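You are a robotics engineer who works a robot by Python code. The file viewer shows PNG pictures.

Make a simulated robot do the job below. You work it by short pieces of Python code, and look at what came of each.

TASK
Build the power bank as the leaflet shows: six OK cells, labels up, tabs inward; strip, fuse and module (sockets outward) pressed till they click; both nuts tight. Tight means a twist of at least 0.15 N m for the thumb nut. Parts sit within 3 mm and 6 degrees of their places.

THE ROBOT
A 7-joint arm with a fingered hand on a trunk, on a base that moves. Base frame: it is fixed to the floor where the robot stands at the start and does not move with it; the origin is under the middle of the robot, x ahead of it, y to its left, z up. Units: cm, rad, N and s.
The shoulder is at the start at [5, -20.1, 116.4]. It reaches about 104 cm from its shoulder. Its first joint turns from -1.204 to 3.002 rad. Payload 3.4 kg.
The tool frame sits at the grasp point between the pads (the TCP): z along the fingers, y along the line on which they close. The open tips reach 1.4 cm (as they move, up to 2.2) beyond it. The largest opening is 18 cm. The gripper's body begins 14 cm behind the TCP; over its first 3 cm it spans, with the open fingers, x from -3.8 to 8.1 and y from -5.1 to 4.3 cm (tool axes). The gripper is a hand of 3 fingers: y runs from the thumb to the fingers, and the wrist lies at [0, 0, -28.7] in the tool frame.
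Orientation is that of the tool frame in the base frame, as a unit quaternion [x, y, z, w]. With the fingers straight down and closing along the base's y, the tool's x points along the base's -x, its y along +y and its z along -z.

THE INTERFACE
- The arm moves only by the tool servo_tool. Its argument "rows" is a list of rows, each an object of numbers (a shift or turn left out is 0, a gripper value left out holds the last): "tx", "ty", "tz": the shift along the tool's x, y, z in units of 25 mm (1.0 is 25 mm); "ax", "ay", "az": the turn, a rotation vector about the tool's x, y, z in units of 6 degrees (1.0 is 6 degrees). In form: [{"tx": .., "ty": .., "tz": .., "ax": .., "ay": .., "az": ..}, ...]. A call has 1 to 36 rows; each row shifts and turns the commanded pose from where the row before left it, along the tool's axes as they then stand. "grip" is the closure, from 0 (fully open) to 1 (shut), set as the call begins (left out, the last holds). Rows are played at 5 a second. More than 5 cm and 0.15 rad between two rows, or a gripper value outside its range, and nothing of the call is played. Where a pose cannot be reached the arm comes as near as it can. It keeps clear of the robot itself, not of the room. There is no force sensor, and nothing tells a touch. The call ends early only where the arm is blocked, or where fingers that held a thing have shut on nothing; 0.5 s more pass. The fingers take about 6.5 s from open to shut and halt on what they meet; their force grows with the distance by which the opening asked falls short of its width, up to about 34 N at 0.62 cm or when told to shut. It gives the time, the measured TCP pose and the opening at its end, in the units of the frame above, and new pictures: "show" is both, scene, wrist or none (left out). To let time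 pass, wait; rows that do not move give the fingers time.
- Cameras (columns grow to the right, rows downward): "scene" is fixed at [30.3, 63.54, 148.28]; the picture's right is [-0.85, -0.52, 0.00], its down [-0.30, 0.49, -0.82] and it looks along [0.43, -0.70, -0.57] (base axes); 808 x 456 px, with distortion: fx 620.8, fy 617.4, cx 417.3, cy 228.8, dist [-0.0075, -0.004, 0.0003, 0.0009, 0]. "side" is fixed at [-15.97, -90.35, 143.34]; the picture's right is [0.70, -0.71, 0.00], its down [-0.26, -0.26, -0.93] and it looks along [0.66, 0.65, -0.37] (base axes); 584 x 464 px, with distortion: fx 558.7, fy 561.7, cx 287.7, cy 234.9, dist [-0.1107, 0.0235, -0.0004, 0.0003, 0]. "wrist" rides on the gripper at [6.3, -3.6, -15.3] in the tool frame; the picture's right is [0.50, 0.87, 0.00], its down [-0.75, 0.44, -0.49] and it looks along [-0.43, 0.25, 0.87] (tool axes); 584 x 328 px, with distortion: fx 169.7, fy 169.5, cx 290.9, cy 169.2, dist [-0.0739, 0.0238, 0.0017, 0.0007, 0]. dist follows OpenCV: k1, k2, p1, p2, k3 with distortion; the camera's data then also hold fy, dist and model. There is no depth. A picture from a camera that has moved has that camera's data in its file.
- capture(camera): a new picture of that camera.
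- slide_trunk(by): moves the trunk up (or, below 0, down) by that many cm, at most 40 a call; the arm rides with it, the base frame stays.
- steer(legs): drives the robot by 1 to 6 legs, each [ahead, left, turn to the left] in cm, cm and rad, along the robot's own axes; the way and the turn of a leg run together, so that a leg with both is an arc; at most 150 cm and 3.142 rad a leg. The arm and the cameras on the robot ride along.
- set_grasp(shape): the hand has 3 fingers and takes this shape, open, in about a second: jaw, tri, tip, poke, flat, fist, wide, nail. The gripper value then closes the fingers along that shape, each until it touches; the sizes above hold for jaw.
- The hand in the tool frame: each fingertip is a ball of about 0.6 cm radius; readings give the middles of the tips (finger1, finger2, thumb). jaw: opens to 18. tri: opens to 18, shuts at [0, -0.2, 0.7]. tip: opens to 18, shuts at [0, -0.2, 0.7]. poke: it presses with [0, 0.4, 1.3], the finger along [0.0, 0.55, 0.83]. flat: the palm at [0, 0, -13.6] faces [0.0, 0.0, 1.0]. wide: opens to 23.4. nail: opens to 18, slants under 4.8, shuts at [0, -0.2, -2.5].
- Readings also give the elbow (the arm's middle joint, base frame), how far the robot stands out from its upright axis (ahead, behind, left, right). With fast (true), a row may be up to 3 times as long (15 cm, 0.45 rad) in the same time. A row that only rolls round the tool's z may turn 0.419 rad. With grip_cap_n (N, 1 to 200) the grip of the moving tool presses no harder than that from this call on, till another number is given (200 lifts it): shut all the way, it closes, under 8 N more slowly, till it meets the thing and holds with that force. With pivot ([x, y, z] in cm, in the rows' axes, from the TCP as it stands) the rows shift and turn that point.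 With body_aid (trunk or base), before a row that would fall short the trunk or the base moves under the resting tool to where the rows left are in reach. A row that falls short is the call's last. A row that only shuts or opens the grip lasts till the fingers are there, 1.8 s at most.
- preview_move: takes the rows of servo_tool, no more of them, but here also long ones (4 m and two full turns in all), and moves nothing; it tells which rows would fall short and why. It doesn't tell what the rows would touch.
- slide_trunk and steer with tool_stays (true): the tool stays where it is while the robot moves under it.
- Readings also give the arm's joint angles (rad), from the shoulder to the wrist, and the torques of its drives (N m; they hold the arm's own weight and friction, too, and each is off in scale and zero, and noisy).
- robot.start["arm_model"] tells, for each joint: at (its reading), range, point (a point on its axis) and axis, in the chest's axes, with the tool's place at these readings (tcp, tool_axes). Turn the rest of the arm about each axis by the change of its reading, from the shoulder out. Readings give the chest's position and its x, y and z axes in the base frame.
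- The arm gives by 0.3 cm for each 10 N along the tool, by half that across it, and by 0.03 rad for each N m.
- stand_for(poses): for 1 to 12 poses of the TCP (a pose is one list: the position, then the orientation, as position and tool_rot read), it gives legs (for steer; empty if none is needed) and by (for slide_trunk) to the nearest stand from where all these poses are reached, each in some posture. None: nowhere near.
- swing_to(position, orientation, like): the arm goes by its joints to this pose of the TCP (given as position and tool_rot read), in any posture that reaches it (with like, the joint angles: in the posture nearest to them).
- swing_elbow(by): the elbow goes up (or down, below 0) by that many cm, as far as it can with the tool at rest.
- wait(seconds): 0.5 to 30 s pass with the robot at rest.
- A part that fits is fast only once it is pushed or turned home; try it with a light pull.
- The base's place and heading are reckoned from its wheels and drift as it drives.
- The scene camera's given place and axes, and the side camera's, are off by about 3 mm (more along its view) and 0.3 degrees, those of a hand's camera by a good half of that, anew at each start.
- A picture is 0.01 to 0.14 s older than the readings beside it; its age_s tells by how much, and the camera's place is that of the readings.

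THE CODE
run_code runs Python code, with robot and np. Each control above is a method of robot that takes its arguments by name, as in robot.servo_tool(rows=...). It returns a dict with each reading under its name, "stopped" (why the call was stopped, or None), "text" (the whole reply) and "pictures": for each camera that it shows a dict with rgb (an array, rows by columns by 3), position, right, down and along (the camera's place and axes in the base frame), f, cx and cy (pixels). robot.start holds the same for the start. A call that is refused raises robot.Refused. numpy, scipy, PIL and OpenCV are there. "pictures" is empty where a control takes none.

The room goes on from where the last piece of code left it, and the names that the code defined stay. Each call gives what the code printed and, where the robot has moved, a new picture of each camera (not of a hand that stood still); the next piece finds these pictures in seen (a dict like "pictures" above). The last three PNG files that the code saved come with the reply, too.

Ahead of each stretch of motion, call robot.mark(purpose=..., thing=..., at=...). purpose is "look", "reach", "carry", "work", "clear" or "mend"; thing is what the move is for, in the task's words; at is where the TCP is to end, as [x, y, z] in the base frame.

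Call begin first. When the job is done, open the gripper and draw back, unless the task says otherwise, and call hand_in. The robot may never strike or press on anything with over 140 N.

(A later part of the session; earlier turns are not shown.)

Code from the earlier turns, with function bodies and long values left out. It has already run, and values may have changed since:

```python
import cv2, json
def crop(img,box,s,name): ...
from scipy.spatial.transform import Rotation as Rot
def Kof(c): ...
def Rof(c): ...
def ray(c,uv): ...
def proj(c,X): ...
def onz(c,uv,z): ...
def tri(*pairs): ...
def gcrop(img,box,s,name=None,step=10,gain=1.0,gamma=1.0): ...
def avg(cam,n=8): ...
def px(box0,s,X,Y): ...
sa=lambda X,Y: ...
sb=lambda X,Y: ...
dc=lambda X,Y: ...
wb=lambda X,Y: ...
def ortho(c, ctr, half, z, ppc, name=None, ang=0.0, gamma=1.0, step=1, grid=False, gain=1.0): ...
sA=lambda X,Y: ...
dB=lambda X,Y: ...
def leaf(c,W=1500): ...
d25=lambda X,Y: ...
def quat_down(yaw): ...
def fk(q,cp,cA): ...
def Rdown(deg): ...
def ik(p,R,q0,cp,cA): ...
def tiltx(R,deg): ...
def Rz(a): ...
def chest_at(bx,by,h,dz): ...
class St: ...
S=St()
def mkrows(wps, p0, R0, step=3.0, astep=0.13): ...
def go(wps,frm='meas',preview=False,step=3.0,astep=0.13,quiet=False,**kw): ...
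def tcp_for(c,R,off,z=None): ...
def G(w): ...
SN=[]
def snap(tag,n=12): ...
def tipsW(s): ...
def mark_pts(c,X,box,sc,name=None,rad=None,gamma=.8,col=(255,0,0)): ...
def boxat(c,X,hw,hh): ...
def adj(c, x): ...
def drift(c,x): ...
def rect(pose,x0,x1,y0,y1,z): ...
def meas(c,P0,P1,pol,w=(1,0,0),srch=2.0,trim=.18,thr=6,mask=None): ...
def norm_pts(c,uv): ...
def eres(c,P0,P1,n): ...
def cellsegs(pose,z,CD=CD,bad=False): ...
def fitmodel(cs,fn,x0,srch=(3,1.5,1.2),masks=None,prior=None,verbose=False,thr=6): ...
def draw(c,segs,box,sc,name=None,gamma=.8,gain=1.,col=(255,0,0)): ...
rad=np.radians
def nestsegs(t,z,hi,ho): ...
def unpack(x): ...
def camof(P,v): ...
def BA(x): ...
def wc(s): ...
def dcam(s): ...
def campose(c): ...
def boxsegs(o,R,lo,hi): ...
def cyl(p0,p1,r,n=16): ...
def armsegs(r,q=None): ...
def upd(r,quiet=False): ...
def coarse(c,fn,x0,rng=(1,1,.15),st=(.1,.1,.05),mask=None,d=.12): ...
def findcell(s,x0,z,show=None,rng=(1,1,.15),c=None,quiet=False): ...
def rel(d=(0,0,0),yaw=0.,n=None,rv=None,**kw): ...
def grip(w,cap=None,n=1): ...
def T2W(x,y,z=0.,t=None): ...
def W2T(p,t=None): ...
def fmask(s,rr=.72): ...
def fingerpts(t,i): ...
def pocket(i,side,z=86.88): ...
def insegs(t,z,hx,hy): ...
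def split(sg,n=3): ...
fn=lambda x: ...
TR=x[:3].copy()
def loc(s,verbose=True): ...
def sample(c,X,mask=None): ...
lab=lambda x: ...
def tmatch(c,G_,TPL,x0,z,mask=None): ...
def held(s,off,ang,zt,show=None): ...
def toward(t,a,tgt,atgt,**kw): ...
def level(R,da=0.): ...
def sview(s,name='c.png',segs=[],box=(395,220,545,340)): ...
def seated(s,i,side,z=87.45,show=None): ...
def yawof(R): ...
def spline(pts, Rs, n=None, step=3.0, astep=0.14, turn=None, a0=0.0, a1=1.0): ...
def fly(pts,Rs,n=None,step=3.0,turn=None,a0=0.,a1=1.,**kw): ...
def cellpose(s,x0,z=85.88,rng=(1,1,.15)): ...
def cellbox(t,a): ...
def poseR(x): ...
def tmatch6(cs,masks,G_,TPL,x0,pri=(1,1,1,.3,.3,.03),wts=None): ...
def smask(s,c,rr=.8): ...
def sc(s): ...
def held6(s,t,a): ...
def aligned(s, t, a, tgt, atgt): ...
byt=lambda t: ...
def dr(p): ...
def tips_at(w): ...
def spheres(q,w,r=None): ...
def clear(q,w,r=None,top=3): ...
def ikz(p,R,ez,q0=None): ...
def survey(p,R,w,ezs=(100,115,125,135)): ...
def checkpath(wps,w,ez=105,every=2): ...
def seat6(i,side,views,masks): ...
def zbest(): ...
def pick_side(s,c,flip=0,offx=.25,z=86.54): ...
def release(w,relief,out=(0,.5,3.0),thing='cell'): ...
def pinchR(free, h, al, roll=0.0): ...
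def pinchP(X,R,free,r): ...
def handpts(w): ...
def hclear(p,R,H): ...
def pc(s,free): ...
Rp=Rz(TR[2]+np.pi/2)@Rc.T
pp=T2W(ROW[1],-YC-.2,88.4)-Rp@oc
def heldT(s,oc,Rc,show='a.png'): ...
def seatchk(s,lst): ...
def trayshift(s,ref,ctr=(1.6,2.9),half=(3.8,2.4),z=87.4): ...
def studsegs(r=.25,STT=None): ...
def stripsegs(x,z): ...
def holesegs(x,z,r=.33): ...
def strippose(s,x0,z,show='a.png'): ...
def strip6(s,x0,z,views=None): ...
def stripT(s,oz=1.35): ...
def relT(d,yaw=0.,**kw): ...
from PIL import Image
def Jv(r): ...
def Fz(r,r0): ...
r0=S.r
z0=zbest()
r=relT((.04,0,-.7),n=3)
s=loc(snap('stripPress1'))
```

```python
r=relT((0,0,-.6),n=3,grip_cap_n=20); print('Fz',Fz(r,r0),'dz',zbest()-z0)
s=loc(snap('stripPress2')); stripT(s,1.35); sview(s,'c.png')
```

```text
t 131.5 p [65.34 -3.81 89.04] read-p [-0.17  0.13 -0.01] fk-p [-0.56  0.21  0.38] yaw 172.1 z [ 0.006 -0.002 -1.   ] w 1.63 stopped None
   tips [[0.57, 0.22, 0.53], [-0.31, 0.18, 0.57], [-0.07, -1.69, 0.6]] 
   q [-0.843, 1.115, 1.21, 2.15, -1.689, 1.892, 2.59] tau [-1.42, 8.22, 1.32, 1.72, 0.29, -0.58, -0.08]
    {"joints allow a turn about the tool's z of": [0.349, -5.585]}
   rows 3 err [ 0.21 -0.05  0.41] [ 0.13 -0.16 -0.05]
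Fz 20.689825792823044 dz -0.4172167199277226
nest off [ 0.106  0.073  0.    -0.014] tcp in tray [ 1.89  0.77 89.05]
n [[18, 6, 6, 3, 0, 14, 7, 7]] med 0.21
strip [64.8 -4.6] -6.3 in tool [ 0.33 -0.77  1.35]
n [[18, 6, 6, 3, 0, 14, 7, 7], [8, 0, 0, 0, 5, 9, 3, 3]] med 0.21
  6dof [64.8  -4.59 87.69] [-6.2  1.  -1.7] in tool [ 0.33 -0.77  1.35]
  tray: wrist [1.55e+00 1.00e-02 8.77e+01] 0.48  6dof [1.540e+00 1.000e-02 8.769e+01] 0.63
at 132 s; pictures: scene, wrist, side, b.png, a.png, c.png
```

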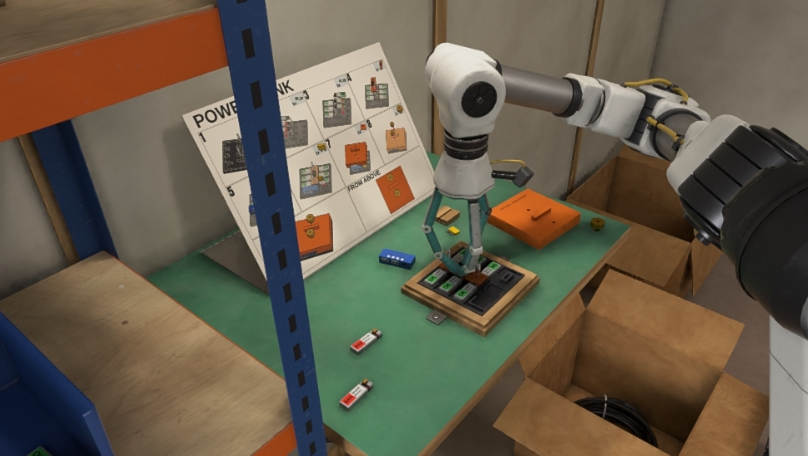

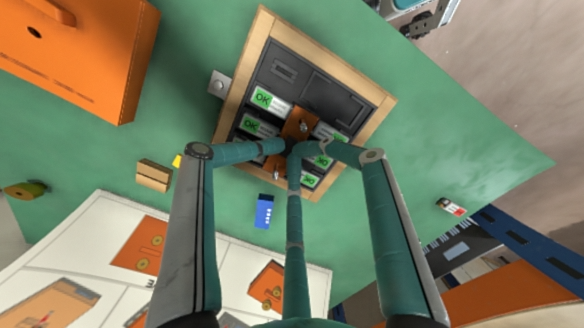

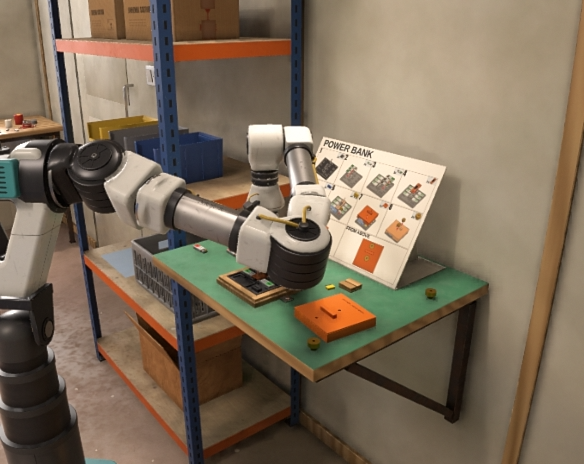

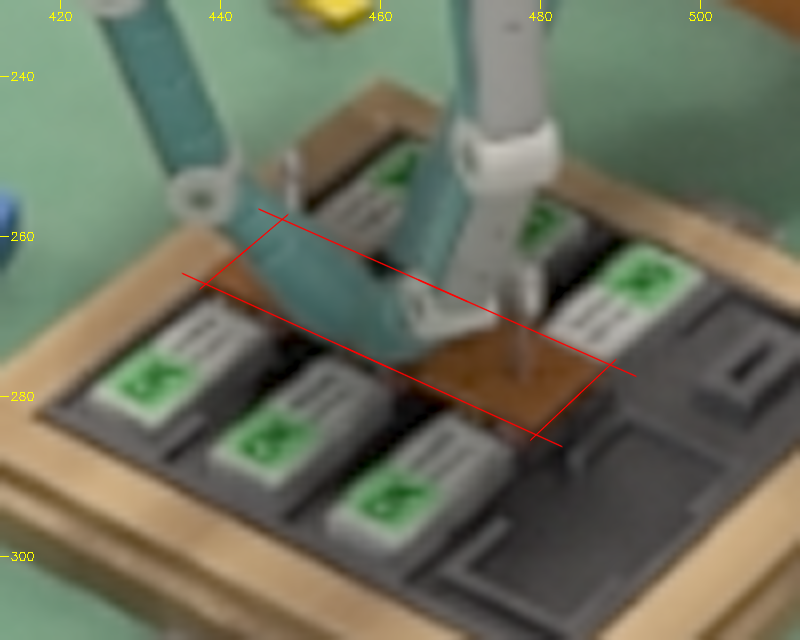

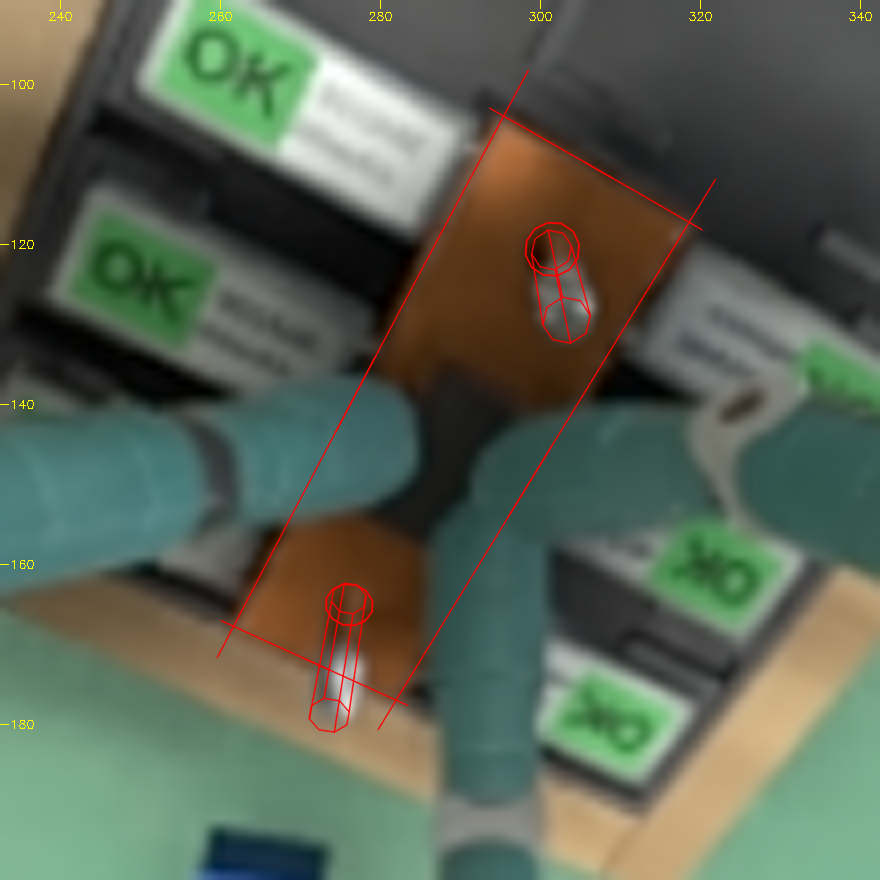

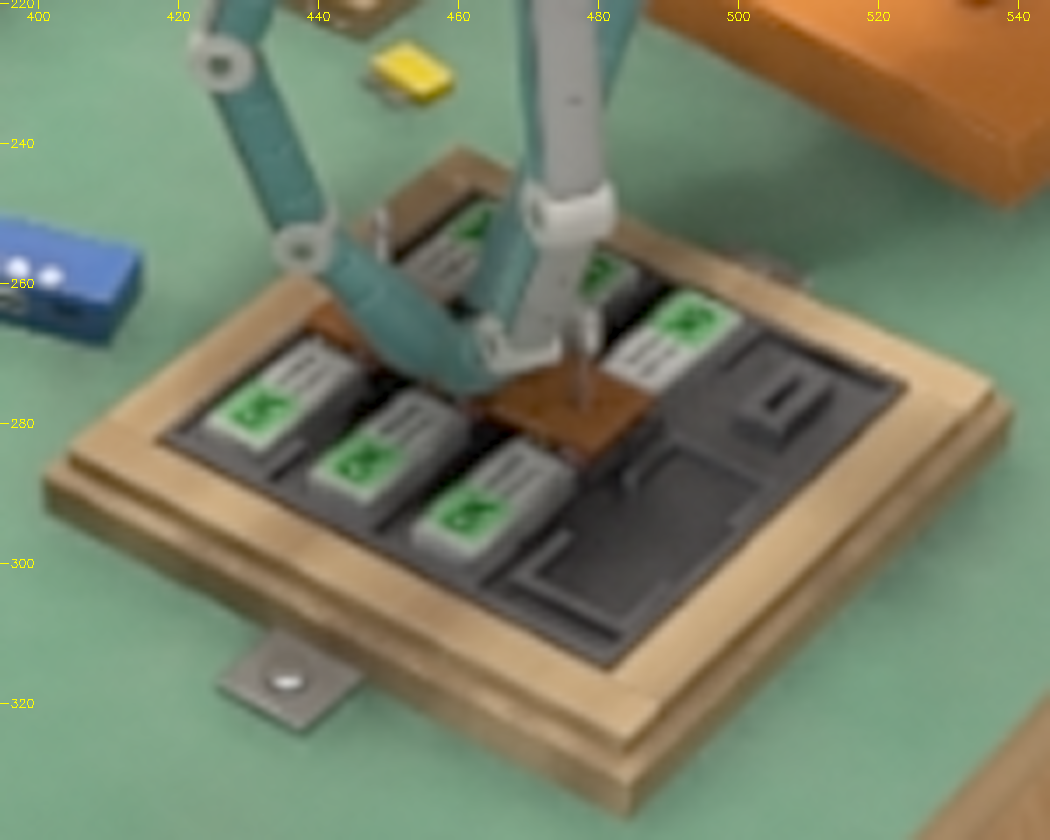

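```python
r=relT((0,0,1.22),n=3,grip_cap_n=8); print('Fz',Fz(r,r0),'dz',zbest()-z0)
s=loc(snap('stripPull')); stripT(s,1.45)
def cmp(a,b,box,name,sc_=8,cam='S'):
    A=a[cam]['rgb'].astype(float);B=b[cam]['rgb'].astype(float)
    ims=[gcrop(x,box,sc_,gamma=.7) for x in (A,B,np.clip(128+3*(B-A),0,255))]
    Image.fromarray(np.hstack(ims)).save(name)
cmp(byt('stripPress2'),s,(435,250,505,300),'c.png')
```

```text
t 132.7 p [65.14 -4.   89.42] read-p [0.06 0.24 0.01] fk-p [-0.46  0.37  0.39] yaw 172.1 z [-0.001 -0.    -1.   ] w 1.45 stopped None
   tips [[0.55, 0.34, 0.54], [-0.38, 0.3, 0.7], [-0.07, -1.69, 0.6]] 
   q [-0.838, 1.115, 1.218, 2.15, -1.679, 1.906, 2.59] tau [3.55, 11.81, 9.07, 1.9, 0.83, -0.06, 0.02]
    {"joints allow a turn about the tool's z of": [0.349, -5.585]}
   rows 3 err [-0.2  -0.2  -0.84] [0.09 0.43 0.07]
Fz -3.615496438388996 dz -0.025288129612221155
nest off [-0.067 -0.036  0.002  0.221] tcp in tray [ 1.87  0.68 89.2 ]
n [[20, 6, 5, 3, 0, 15, 7, 7]] med 0.2
strip [64.83 -4.61] -6.5 in tool [ 0.29 -0.69  1.45]
n [[20, 6, 5, 3, 0, 15, 7, 7], [8, 0, 0, 0, 4, 9, 3, 3]] med 0.19
  6dof [64.81 -4.62 87.85] [-6.5  0.4 -0.2] in tool [ 0.3  -0.7   1.35]
  tray: wrist [ 1.570e+00 -1.000e-02  8.775e+01] 0.28  6dof [ 1.550e+00 -2.000e-02  8.785e+01] 0.27
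at 133 s; pictures: scene, wrist, side, b.png, a.png, c.png
```

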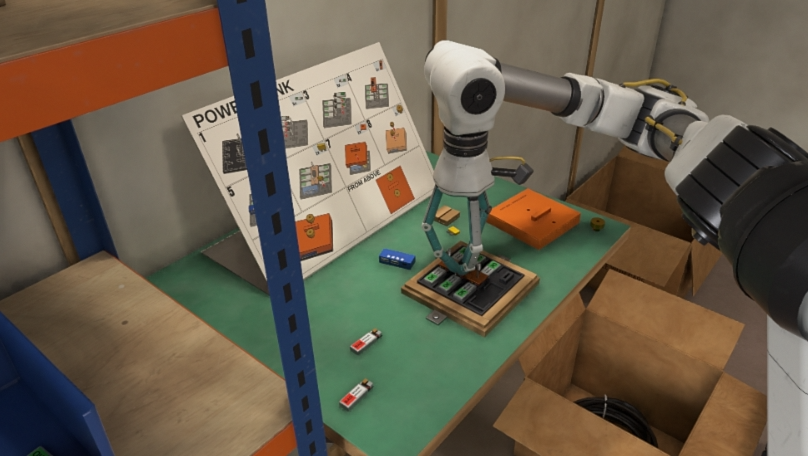

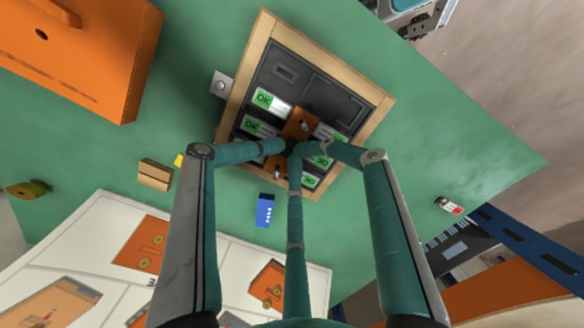

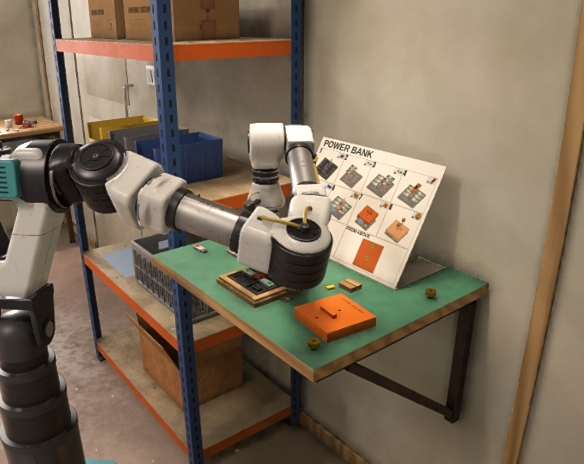

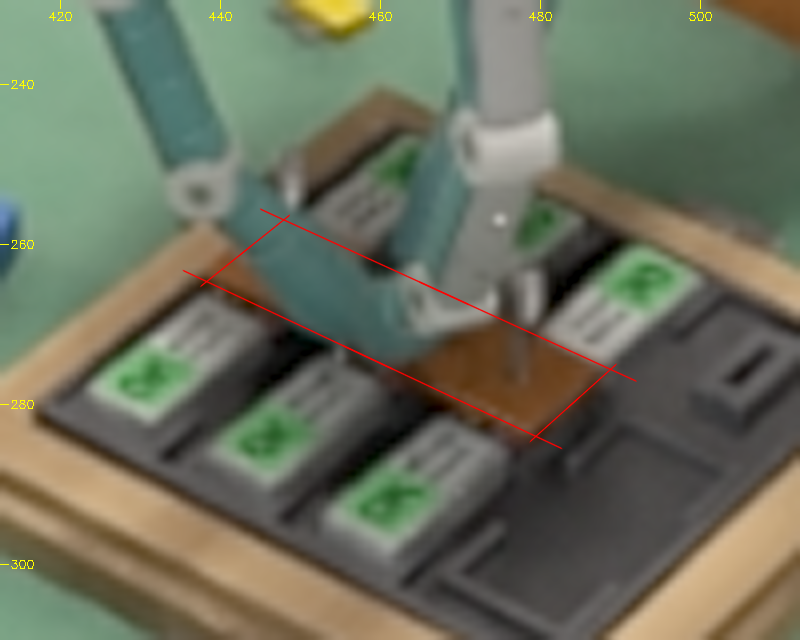

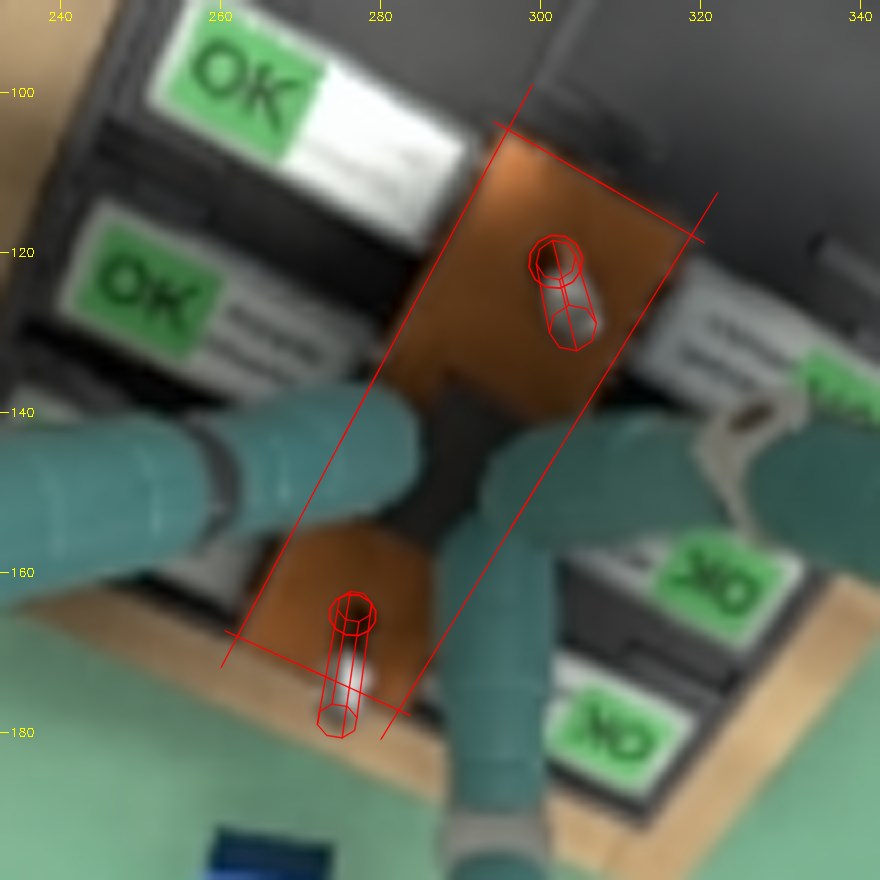

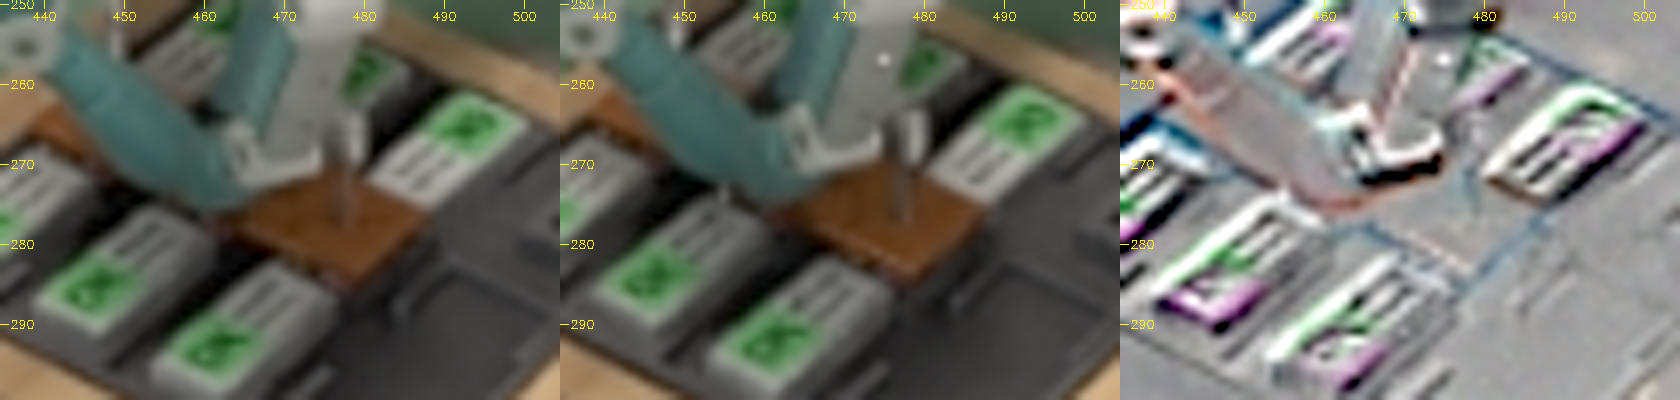

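```python
def shiftbox(a,b,box,cam='S'):
    x0,y0,x1,y1=box
    A=cv2.GaussianBlur(a[cam]['rgb'].astype(np.float32).mean(2),(0,0),.7);B=cv2.GaussianBlur(b[cam]['rgb'].astype(np.float32).mean(2),(0,0),.7)
    from scipy.optimize import least_squares
    from scipy.ndimage import map_coordinates
    Y,X=np.mgrid[y0:y1,x0:x1]
    f=lambda x:(map_coordinates(B,[Y+x[1],X+x[0]],order=3)*x[2]+x[3]-A[y0:y1,x0:x1]).ravel()
    return least_squares(f,[0,0,1,0],diff_step=None,x_scale=[1,1,.1,10],jac=lambda x:np.stack([(f(x+e)-f(x-e))/(2*np.abs(e).sum()) for e in np.diag([.05,.05,.01,1])],1)).x[:2]
a,b=byt('stripPress2'),byt('stripPull')
for n,bx in dict(holder=(497,271,512,285),cellL1=(452,285,470,300),cellL3=(424,272,440,285),cellR1=(484,260,500,270),stripEnd=(470,277,488,286),nestcorner=(400,280,410,295),nestc2=(474,324,492,338),bay=(466,295,490,312)).items():
    print(n,shiftbox(a,b,bx).round(2),shiftbox(byt('stripLow'),a,bx).round(2),shiftbox(byt('stripPress1'),a,bx).round(2))
print('px per cm up',proj(sc(a),T2W([0,0,88.]))-proj(sc(a),T2W([0,0,87.])))
cmp(a,b,(400,240,540,340),'c.png',4)
```

```text
holder [-0.25 -0.44] [0.04 0.11] [-0.03  0.08]
cellL1 [-0.57 -0.77] [-0.02  0.02] [0.01 0.01]
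cellL3 [-0.46 -1.48] [-0.05  0.1 ] [-0.02  0.04]
cellR1 [-0.43 -0.75] [0.12 0.03] [ 0.07 -0.02]
stripEnd [-0.1  -0.34] [0.64 0.24] [0.03 0.03]
nestcorner [0.02 0.01] [-0. -0.] [ 0.   -0.01]
nestc2 [-0. -0.] [ 0. -0.] [ 0.   -0.01]
bay [-0.28 -0.27] [0.01 0.03] [-0.    0.01]
Traceback (most recent call last):
  File "code85", line 12, in <module>
    print('px per cm up',proj(sc(a),T2W([0,0,88.]))-proj(sc(a),T2W([0,0,87.])))
                                    ~~~^^^^^^^^^^^
TypeError: T2W() missing 1 required positional argument: 'y'
at 133 s; pictures: none, as the robot has not moved
```

```python
a=byt('afterR1'); 
ortho(wc(a),T2W(-4,0),(3,7),86.95,100,'a.png',ang=TR[2],gamma=.6,gain=1.6,grid=True,step=1)
a=byt('stripLow'); 
ortho(wc(a),T2W(-4,0),(3,7),86.95,100,'b.png',ang=TR[2],gamma=.6,gain=1.6,grid=True,step=1)
ortho(sc(a),T2W(-4,0),(3,7),86.95,100,'c.png',ang=TR[2],gamma=.6,gain=1.6,grid=True,step=1)
print(W2T(wc(byt('afterR1'))['position']),W2T(wc(a)['position']))
```

```text
[ -4.49571254   2.55795665 106.25451745] [ -4.24017639  -2.75216255 104.73748168]
at 133 s; pictures: a.png, b.png, c.png
```

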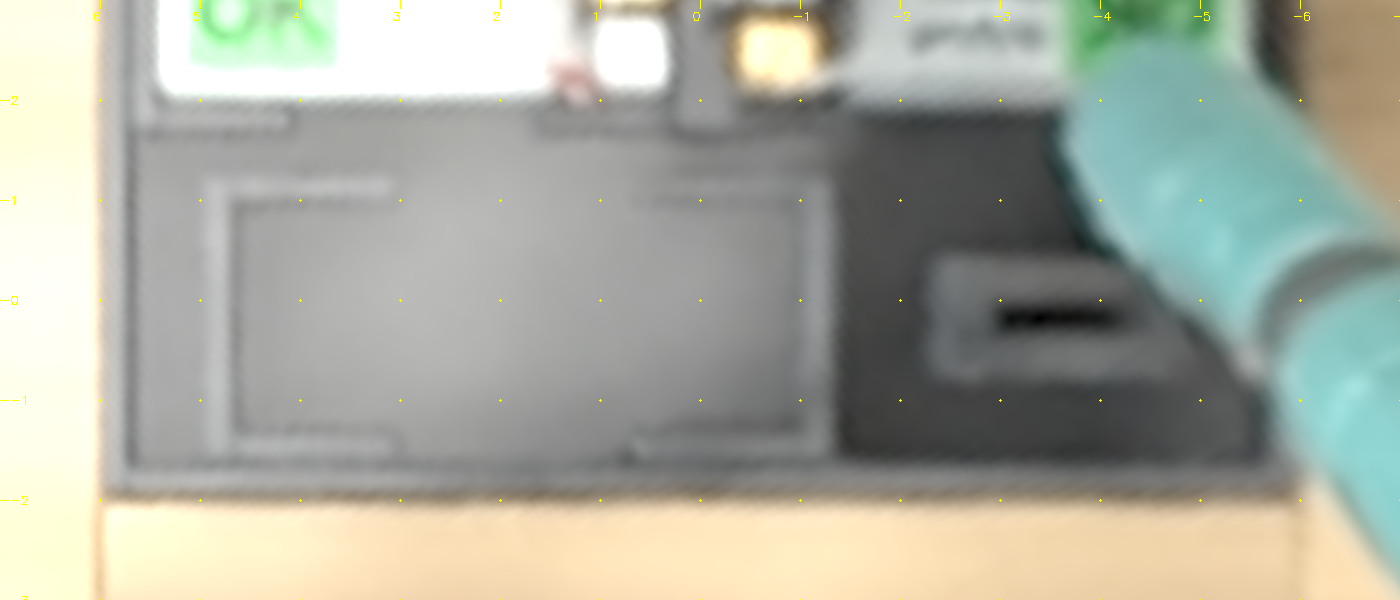

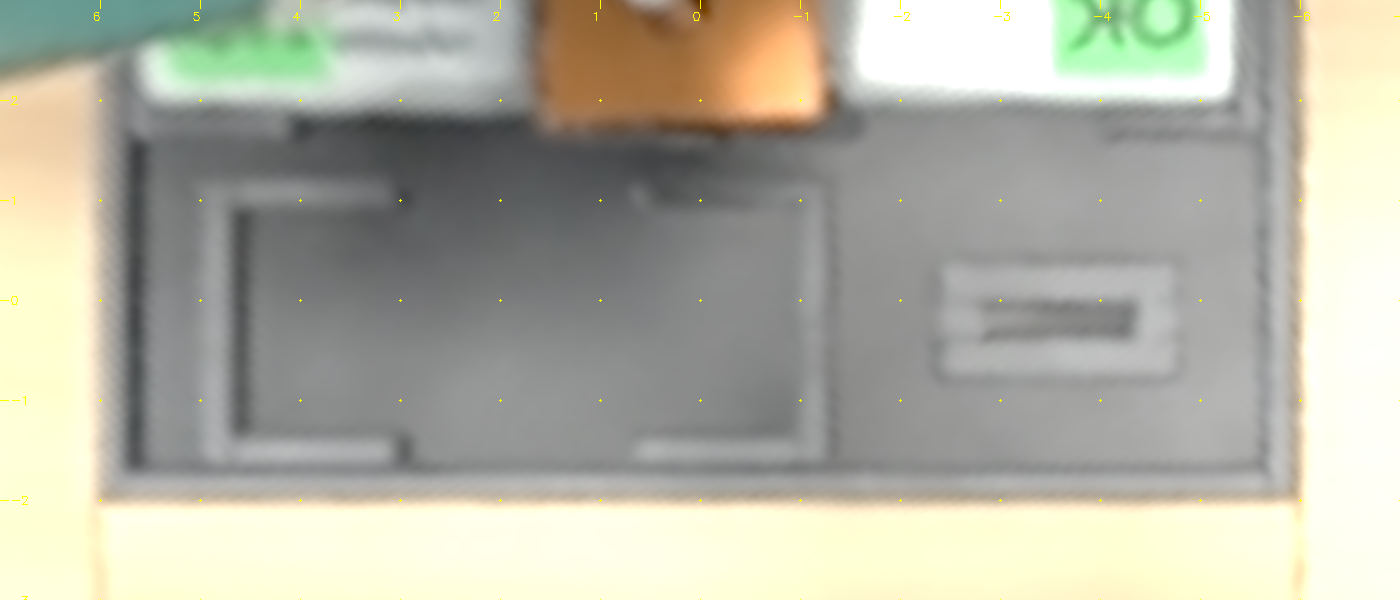

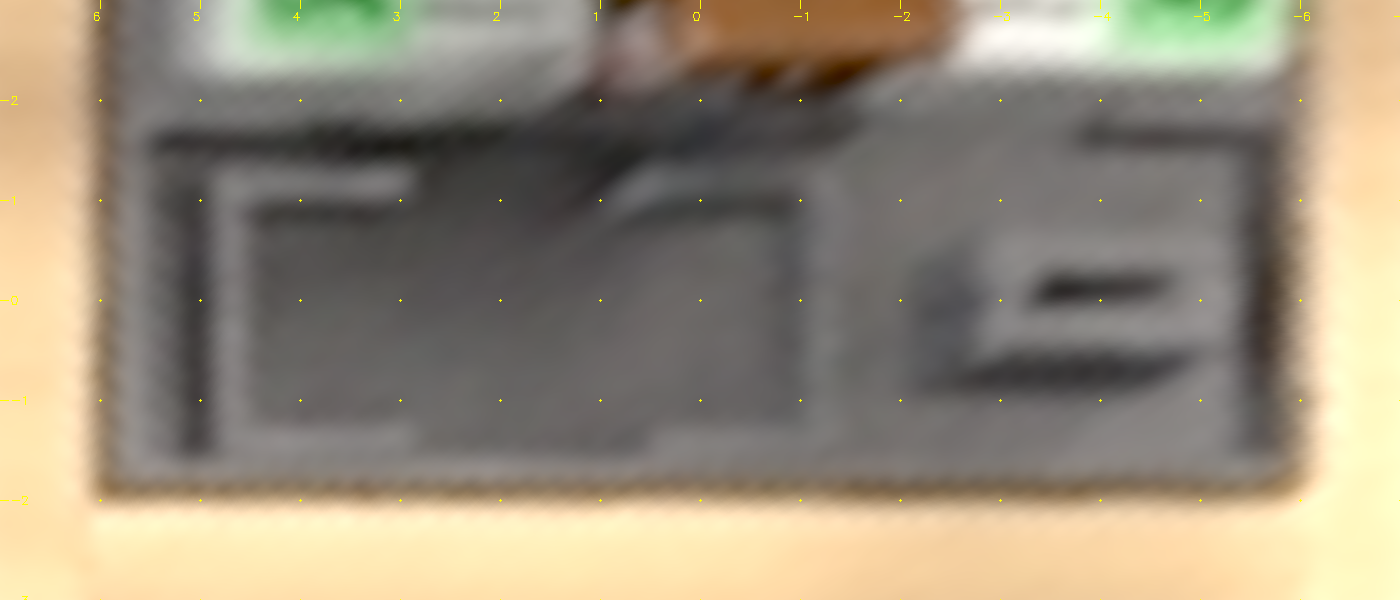

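```python
M0=np.array([76.6,-3.4,86.6])
o=[]
for s in SN:
    c=wc(s); d=M0-c['position']; u=proj(c,M0); 
    ok=0<u[0]<584 and 0<u[1]<328 and d@c['along']>0
    if ok:
        m=fmask(s); 
        uu=proj(c,M0+np.array([[a,b,0] for a in(-2.5,0,2.5) for b in(-1.2,1.2)])).astype(int).clip([0,0],[583,327])
        o.append((round(np.linalg.norm(d),1),s['tag'],int(m[uu[:,1],uu[:,0]].sum()),(-d).round(0).tolist()))
print(sorted(o)[:25])
def modsegs(x,L=5.6,W=2.2,H=1.5): return boxsegs(np.array([x[0],x[1],x[3]]),Rz(x[2]),[-L/2,-W/2,-H],[L/2,W/2,0])
x=[76.6,-3.4,rad(13),86.6]
tags=[t for d,t,m,_ in sorted(o) if m==0][:5]
ims=[draw(wc(byt(t)),modsegs(x),boxat(wc(byt(t)),M0,35,35),6) for t in tags]
print(tags,[i.shape for i in ims])
ims=[cv2.resize(i,(420,420)) for i in ims]+[draw(sc(byt('stripLow')),modsegs(x),boxat(sc(byt('stripLow')),M0,35,35),6)]
Image.fromarray(np.vstack([np.hstack(ims[:3]),np.hstack(ims[3:])])).save('a.png')
```

```text
[(np.float64(16.8), 'gripS', 1, [-6.0, 2.0, 15.0]), (np.float64(16.9), 'atS', 1, [-6.0, 3.0, 15.0]), (np.float64(18.0), 'hoverS', 1, [-6.0, 3.0, 17.0]), (np.float64(18.7), 'inL3', 0, [-6.0, -5.0, 17.0]), (np.float64(18.8), 'liftS', 1, [-6.0, 2.0, 18.0]), (np.float64(18.9), 'preL3', 0, [-6.0, -5.0, 17.0]), (np.float64(19.3), 'hoverL3', 0, [-6.0, -4.0, 18.0]), (np.float64(19.3), 'inL2', 0, [-5.0, 7.0, 17.0]), (np.float64(19.3), 'inL2b', 0, [-5.0, 7.0, 17.0]), (np.float64(19.3), 'preL2', 0, [-5.0, 7.0, 17.0]), (np.float64(19.5), 'hoverL2', 0, [-5.0, 7.0, 18.0]), (np.float64(20.8), 'inL1', 0, [-12.0, -4.0, 17.0]), (np.float64(21.3), 'afterL3', 0, [-6.0, -4.0, 20.0]), (np.float64(21.3), 'preL1', 0, [-12.0, -4.0, 17.0]), (np.float64(21.5), 'inR3', 3, [-7.0, -11.0, 17.0]), (np.float64(21.6), 'preR3', 3, [-7.0, -11.0, 17.0]), (np.float64(22.0), 'afterL2',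 0, [-5.0, 8.0, 20.0]), (np.float64(22.1), 'hoverL1', 0, [-12.0, -3.0, 18.0]), (np.float64(22.2), 'hoverR3', 3, [-7.0, -11.0, 18.0]), (np.float64(23.0), 'afterL1', 0, [-12.0, -4.0, 20.0]), (np.float64(23.0), 'at', 0, [-16.0, 7.0, 15.0]), (np.float64(23.1), 'gripC', 0, [-16.0, 7.0, 15.0]), (np.float64(23.9), 'hoverC', 3, [-16.0, 7.0, 17.0]), (np.float64(24.1), 'afterR3', 3, [-7.0, -12.0, 20.0]), (np.float64(24.5), 'inR1', 0, [-18.0, 3.0, 17.0])]
['inL3', 'preL3', 'hoverL3', 'inL2', 'inL2b'] [(420, 420, 3), (420, 420, 3), (420, 420, 3), (420, 420, 3), (420, 420, 3)]
at 133 s; pictures: a.png
```

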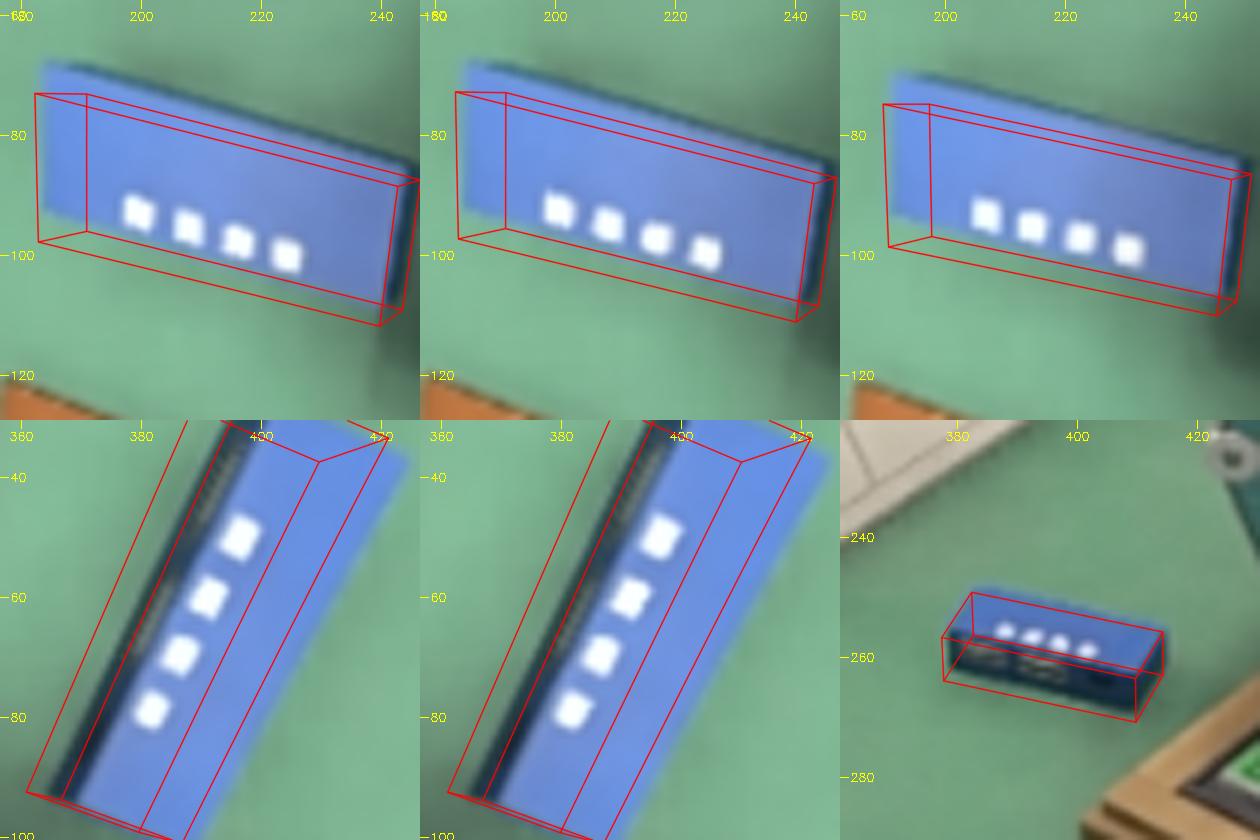

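```python
WB=(0,-.5,1.)
def modtop(x,L=5.6,W=2.2): return split([(a,b,1,WB) for a,b in rect(x,-L/2,L/2,-W/2,W/2,x[3])],2)
tg=['hoverS','hoverL3','hoverL2','afterL2','hoverL1','stripLow']
cs=[wc(byt(t)) for t in tg]+[sc(byt('stripLow'))]
mk=[fmask(byt(t)) for t in tg]+[None]
x=fitmodel(cs,lambda x:modtop(x,x[4],x[5]),[76.6,-3.8,rad(11),86.55,5.6,2.2],masks=mk,verbose=True); print(x.round(2),np.degrees(x[2]))
MOD=x.copy()
for c,m in zip(cs,mk):
    y=fitmodel(c,lambda y:modtop([*y,MOD[3]],MOD[4],MOD[5]),MOD[:3],masks=[m]); print(y.round(2),np.degrees(y[2]).round(1))
ims=[cv2.resize(draw(c,modsegs(x,x[4],x[5],1.4),boxat(c,M0,42,42),5),(420,420)) for c in cs[:5]+cs[-1:]]
Image.fromarray(np.vstack([np.hstack(ims[:3]),np.hstack(ims[3:])])).save('a.png')
```

```text
n [[0, 0, 0, 0, 3, 4, 6, 6], [16, 16, 6, 6, 12, 12, 6, 6], [19, 22, 6, 7, 23, 19, 6, 5], [16, 18, 5, 5, 18, 16, 5, 5], [17, 18, 8, 7, 16, 16, 6, 7], [8, 7, 4, 4, 7, 8, 4, 4], [8, 8, 2, 2, 8, 9, 2, 2]] med 0.11
[76.63 -3.78  0.19 86.56  5.59  2.22] 10.800907833190733
[76.65 -3.56  0.19] 10.8
[76.61 -3.79  0.19] 11.1
[76.64 -3.78  0.19] 10.7
[76.63 -3.78  0.19] 10.7
[76.6  -3.77  0.19] 10.8
[76.57 -3.82  0.19] 10.8
[76.68 -3.8   0.19] 10.6
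at 133 s; pictures: a.png
```

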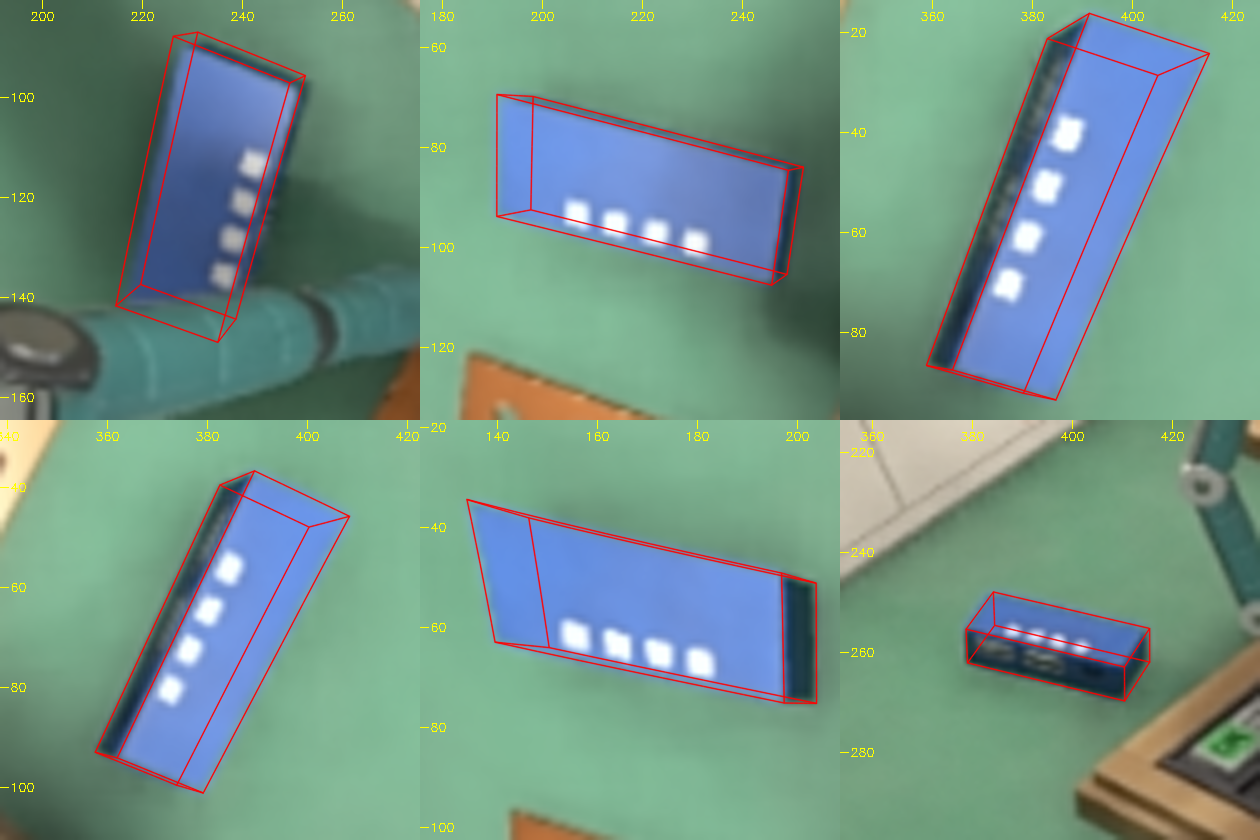

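```python
for e in S.log[:14]+S.log[-14:]:
    print(e['time_s'],e['pc'].round(2),e['grip_width'],e['fingertips'])
print([ (t,byt(t)['r']['time_s']) for t in ['hoverS','atS','gripS','atA','gripA','atB','gripB']])
Rm=Rdown(190.8); pm=tcp_for(MOD[:2],Rm,(-.4,-.57),87.0); print(pm)
survey(pm,Rm,4.6,(100,108,115))
Rp=Rdown(263.2); pp=tcp_for(T2W(-4.19,1.84),Rp,(-.4,-1.),88.45); print(pp); survey(pp,Rp,4.,(100,108,115))
```

```text
Traceback (most recent call last):
  File "code89", line 2, in <module>
    print(e['time_s'],e['pc'].round(2),e['grip_width'],e['fingertips'])
                      ~^^^^^^
KeyError: 'pc'
at 133 s; pictures: none, as the robot has not moved
```

```python
for e in S.log[:20]+S.log[-14:]:
    print(e['time_s'],e['position'],e['grip_width'],e['fingertips'])
print([ (t,byt(t)['r']['time_s']) for t in ['hoverS','atS','gripS','atA','gripA','atB','gripB']])
Rm=Rdown(190.8); pm=tcp_for(MOD[:2],Rm,(-.4,-.57),87.0); print(pm)
survey(pm,Rm,4.6,(100,108,115))
Rp=Rdown(263.2); pp=tcp_for(T2W(-4.19,1.84),Rp,(-.4,-1.),88.45); print(pp); survey(pp,Rp,4.,(100,108,115))
```

```text
0.0 [40.9, -17.06, 117.14] 17.99 [[8.3, 4.75, 0.73], [-8.28, 4.71, 0.7], [0.01, -9.63, 0.73]]
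3.0 [54.98, -11.85, 101.07] 17.99 [[8.3, 4.75, 0.73], [-8.28, 4.71, 0.7], [0.01, -9.63, 0.73]]
7.1 [55.17, -11.71, 101.1] 17.99 [[8.3, 4.75, 0.73], [-8.28, 4.71, 0.7], [0.01, -9.63, 0.73]]
8.7 [62.55, 9.51, 101.02] 17.99 [[8.3, 4.75, 0.73], [-8.28, 4.71, 0.7], [0.01, -9.63, 0.73]]
13.1 [56.09, 16.53, 89.42] 4.96 [[2.74, 1.59, 0.71], [-2.73, 1.55, 0.65], [-0.01, -3.09, 0.7]]
13.1 [56.09, 16.53, 89.42] 4.96 [[2.74, 1.59, 0.71], [-2.73, 1.55, 0.65], [-0.01, -3.09, 0.7]]
14.9 [57.17, 23.06, 87.76] 4.17 [[2.34, 1.33, 0.69], [-2.25, 1.31, 0.72], [-0.02, -2.71, 0.71]]
16.1 [57.08, 23.67, 86.65] 4.17 [[2.34, 1.33, 0.69], [-2.25, 1.31, 0.72], [-0.02, -2.71, 0.71]]
16.6 [57.07, 23.67, 86.39] 4.17 [[2.34, 1.33, 0.69], [-2.25, 1.31, 0.72], [-0.02, -2.71, 0.71]]
18.4 [57.06, 23.66, 86.39] 1.84 [[0.76, 0.79, 0.56], [-0.69, 0.79, 0.61], [0.02, -1.61, 0.65]]
21.8 [62.1, -0.09, 89.81] 1.94 [[0.77, 0.61, 0.5], [-0.72, 0.57, 0.52], [0.08, -1.8, 0.68]]
22.9 [61.78, -0.98, 88.53] 1.94 [[0.77, 0.61, 0.5], [-0.72, 0.57, 0.52], [0.08, -1.8, 0.68]]
23.9 [61.95, -0.79, 88.05] 1.98 [[0.73, 0.72, 0.52], [-0.4, 0.64, 0.46], [0.08, -1.8, 0.68]]
26.3 [61.87, -0.61, 91.01] 2.77 [[1.65, 1.02, 0.68], [-1.66, 0.98, 0.72], [0.03, -2.02, 0.81]]
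31.5 [61.51, 15.58, 88.11] 3.38 [[2.1, 1.28, 0.69], [-2.0, 1.21, 0.76], [-0.04, -2.26, 0.86]]
32.4 [61.86, 15.63, 86.38] 3.43 [[2.1, 1.28, 0.69], [-2.0, 1.21, 0.76], [-0.04, -2.26, 0.86]]
33.8 [61.92, 15.52, 86.5] 1.52 [[1.16, 0.49, 0.54], [-1.13, 0.75, 0.69], [0.0, -0.87, 0.57]]
36.8 [65.44, 0.68, 88.92] 1.27 [[1.21, 0.78, 0.7], [-1.13, 0.75, 0.69], [0.04, -0.88, 0.7]]
37.6 [65.5, 0.42, 88.47] 1.28 [[1.21, 0.78, 0.7], [-1.13, 0.75, 0.69], [0.04, -0.88, 0.7]]
38.2 [65.48, 0.44, 88.45] 1.41 [[1.32, 0.81, 0.78], [-1.19, 0.65, 0.55], [0.07, -0.81, 0.68]]
113.4 [66.83, -7.82, 88.37] 2.1 [[0.63, 0.69, 0.42], [-0.66, 0.83, 0.48], [-0.05, -1.54, 0.57]]
115.8 [66.94, -8.65, 91.28] 2.74 [[1.57, 0.99, 0.7], [-1.59, 1.02, 0.73], [0.0, -1.95, 0.59]]
118.9 [75.96, 3.09, 87.99] 3.04 [[1.96, 1.13, 0.65], [-1.87, 1.1, 0.72], [0.07, -2.14, 0.83]]
119.8 [75.91, 3.21, 86.8] 3.06 [[1.96, 1.13, 0.65], [-1.87, 1.1, 0.72], [0.07, -2.14, 0.83]]
120.4 [75.9, 3.26, 86.76] 3.07 [[1.9, 0.98, 0.66], [-1.83, 1.04, 0.63], [0.07, -2.14, 0.83]]
122.7 [75.98, 3.29, 86.76] 1.51 [[0.49, 0.41, 0.68], [-0.51, 0.37, 0.6], [-0.03, -1.53, 0.64]]
124.2 [76.15, 3.31, 89.08] 1.38 [[0.54, 0.26, 0.64], [-0.36, 0.33, 0.69], [-0.09, -1.77, 0.74]]
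126.6 [65.31, -3.89, 92.36] 1.48 [[0.54, 0.26, 0.64], [-0.36, 0.33, 0.69], [-0.03, -1.76, 0.57]]
127.2 [65.32, -3.68, 92.18] 1.48 [[0.54, 0.26, 0.64], [-0.36, 0.33, 0.69], [-0.03, -1.76, 0.57]]
128.6 [65.12, -3.66, 91.7] 1.42 [[0.54, 0.26, 0.64], [-0.41, 0.29, 0.73], [-0.03, -1.76, 0.57]]
129.8 [65.11, -3.77, 89.48] 1.42 [[0.54, 0.26, 0.64], [-0.41, 0.29, 0.73], [-0.03, -1.76, 0.57]]
130.7 [65.26, -3.75, 89.18] 1.51 [[0.73, 0.14, 0.58], [-0.4, 0.17, 0.61], [-0.01, -1.81, 0.54]]
131.5 [65.17, -3.68, 89.03] 1.63 [[0.57, 0.22, 0.53], [-0.31, 0.18, 0.57], [-0.07, -1.69, 0.6]]
132.7 [65.2, -3.76, 89.43] 1.45 [[0.55, 0.34, 0.54], [-0.38, 0.3, 0.7], [-0.07, -1.69, 0.6]]
[('hoverS', 118.9), ('atS', 119.8), ('gripS', 122.7), ('atA', 16.1), ('gripA', 18.4), ('atB', 32.4), ('gripB', 33.8)]
[76.12708702 -3.29670647 87.        ]
   [-0.22  1.13  0.73  1.81 -1.92  2.01  2.04] 0.01 [ 52. -26. 102.] [(5.3, 'f1', 'leaf'), (6.2, 'elbow', 'bench'), (6.7, 'f2', 'leaf')]
   [-0.56  1.27  0.89  1.8  -1.77  1.82  2.1 ] 0.0 [ 52. -28. 108.] [(5.3, 'f1', 'leaf'), (6.7, 'f2', 'leaf'), (10.7, 'f0', 'leaf')]
   [-1.15  1.35  1.31  1.8  -1.63  1.63  2.12] 0.0 [ 52. -30. 114.] [(5.3, 'f1', 'leaf'), (6.7, 'f2', 'leaf'), (10.7, 'f0', 'leaf')]
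[58.2837288  -2.37802885 88.45      ]
   [-0.71  1.    1.13  2.36 -1.69  2.01  1.12] 0.01 [ 43. -31. 103.] [(7.0, 'elbow', 'bench'), (9.5, 'upper', 'bench'), (14.2, 'fore', 'bench')]
   [-0.98  1.06  1.29  2.36 -1.63  1.85  1.14] 0.0 [ 43. -33. 108.] [(12.1, 'elbow', 'bench'), (14.6, 'hand', 'bench'), (14.6, 'upper', 'bench')]
   [-1.15  1.08  1.4   2.36 -1.6   1.76  1.15] 0.01 [ 43. -34. 111.] [(14.7, 'hand', 'bench'), (15.3, 'cam', 'bench'), (15.3, 'elbow', 'bench')]
at 133 s; pictures: none, as the robot has not moved
```

```python
robot.mark(purpose='clear',thing='strip',at=[65.6,-3.8,92.5])
p=S.p+[0,0,-.25]
go([(p,None),(p,None),(p,None),(p,None),(p+[0,0,.05],None),(p+[0,0,.4],None),(p+[0,0,1.6],None),(p+[.3,0,3.3],None)],grip=G(4.6))
robot.mark(purpose='reach',thing='module',at=[float(v) for v in pm])
fly([S.p+[2,0,1.],pm+[-1,0,5.5],pm+[0,0,1.6]],Rm,step=2.8)
s=snap('hoverM')
def modpose(s,x0,z):
    y=fitmodel(wc(s),lambda y:modtop([*y,z]),x0,masks=[fmask(s)],verbose=True)
    t=s['R'].T@(np.array([*y[:2],z])-s['p']); print('module',y[:2].round(2),np.degrees(y[2]).round(1),'in tool',t.round(2),'rel yaw',round((np.degrees(y[2])+180-yawof(s['R'])+90)%180-90,1))
    draw(wc(s),modsegs([*y,z],H=1.4),boxat(wc(s),np.array([*y[:2],z]),55,55),8,'a.png'); return y
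y=modpose(s,MOD[:3],MOD[3])
a=byt('stripPress2')
for n,bx in dict(holder=(497,271,512,285),cellL1=(452,285,470,300),cellL3=(424,272,440,285),cellR1=(484,260,500,270),stripEnd=(470,277,488,286),nestc2=(474,324,492,338),bay=(466,295,490,312)).items():
    print(n,shiftbox(a,s,bx).round(2))
sview(s,'c.png',box=(365,200,545,340))
```

```text
t 134.8 p [65.4  -3.73 92.48] read-p [0.04 0.04 0.09] fk-p [-0.42  0.23  0.54] yaw 172.2 z [-0.002  0.    -1.   ] w 4.65 stopped None
   tips [[2.46, 1.37, 0.65], [-2.57, 1.47, 0.75], [0.03, -3.02, 0.72]] 
   q [-0.806, 1.154, 1.271, 2.131, -1.628, 1.974, 2.608] tau [3.77, 12.01, 8.55, 1.12, 0.66, 0.01, -0.03]
    {"joints allow a turn about the tool's z of": [0.349, -5.585]}
   rows 8 err [-0.03  0.27  0.01] [0.03 0.01 0.04]
t 136.6 p [76.4  -3.27 88.81] read-p [-0.07 -0.06 -0.07] fk-p [-0.42  0.06  0.3 ] yaw 190.9 z [ 0.003 -0.001 -1.   ] w 4.65 stopped None
   tips [[2.46, 1.37, 0.65], [-2.57, 1.47, 0.75], [0.03, -3.02, 0.72]] 
   q [-0.845, 1.326, 1.119, 1.803, -1.684, 1.756, 2.117] tau [7.3, 11.71, 9.78, 1.94, 0.67, -0.16, -0.05]
    {"joints allow a turn about the tool's z of": [0.873, -5.061]}
   rows 6 err [0.28 0.02 0.21] [-0.04 -0.17  0.09]
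n [[14, 12, 5, 3, 12, 12, 5, 5]] med 0.18
module [76.67 -3.64] 10.5 in tool [-0.19 -0.4   2.26] rel yaw -0.4
holder [-0.11 -0.22]
cellL1 [-0.24 -0.68]
cellL3 [-0.11 -0.22]
cellR1 [-0.48 -0.01]
stripEnd [-0.35 -0.44]
nestc2 [0.   0.01]
bay [-0.2   0.37]
at 137 s; pictures: scene, wrist, side, a.png, c.png
```

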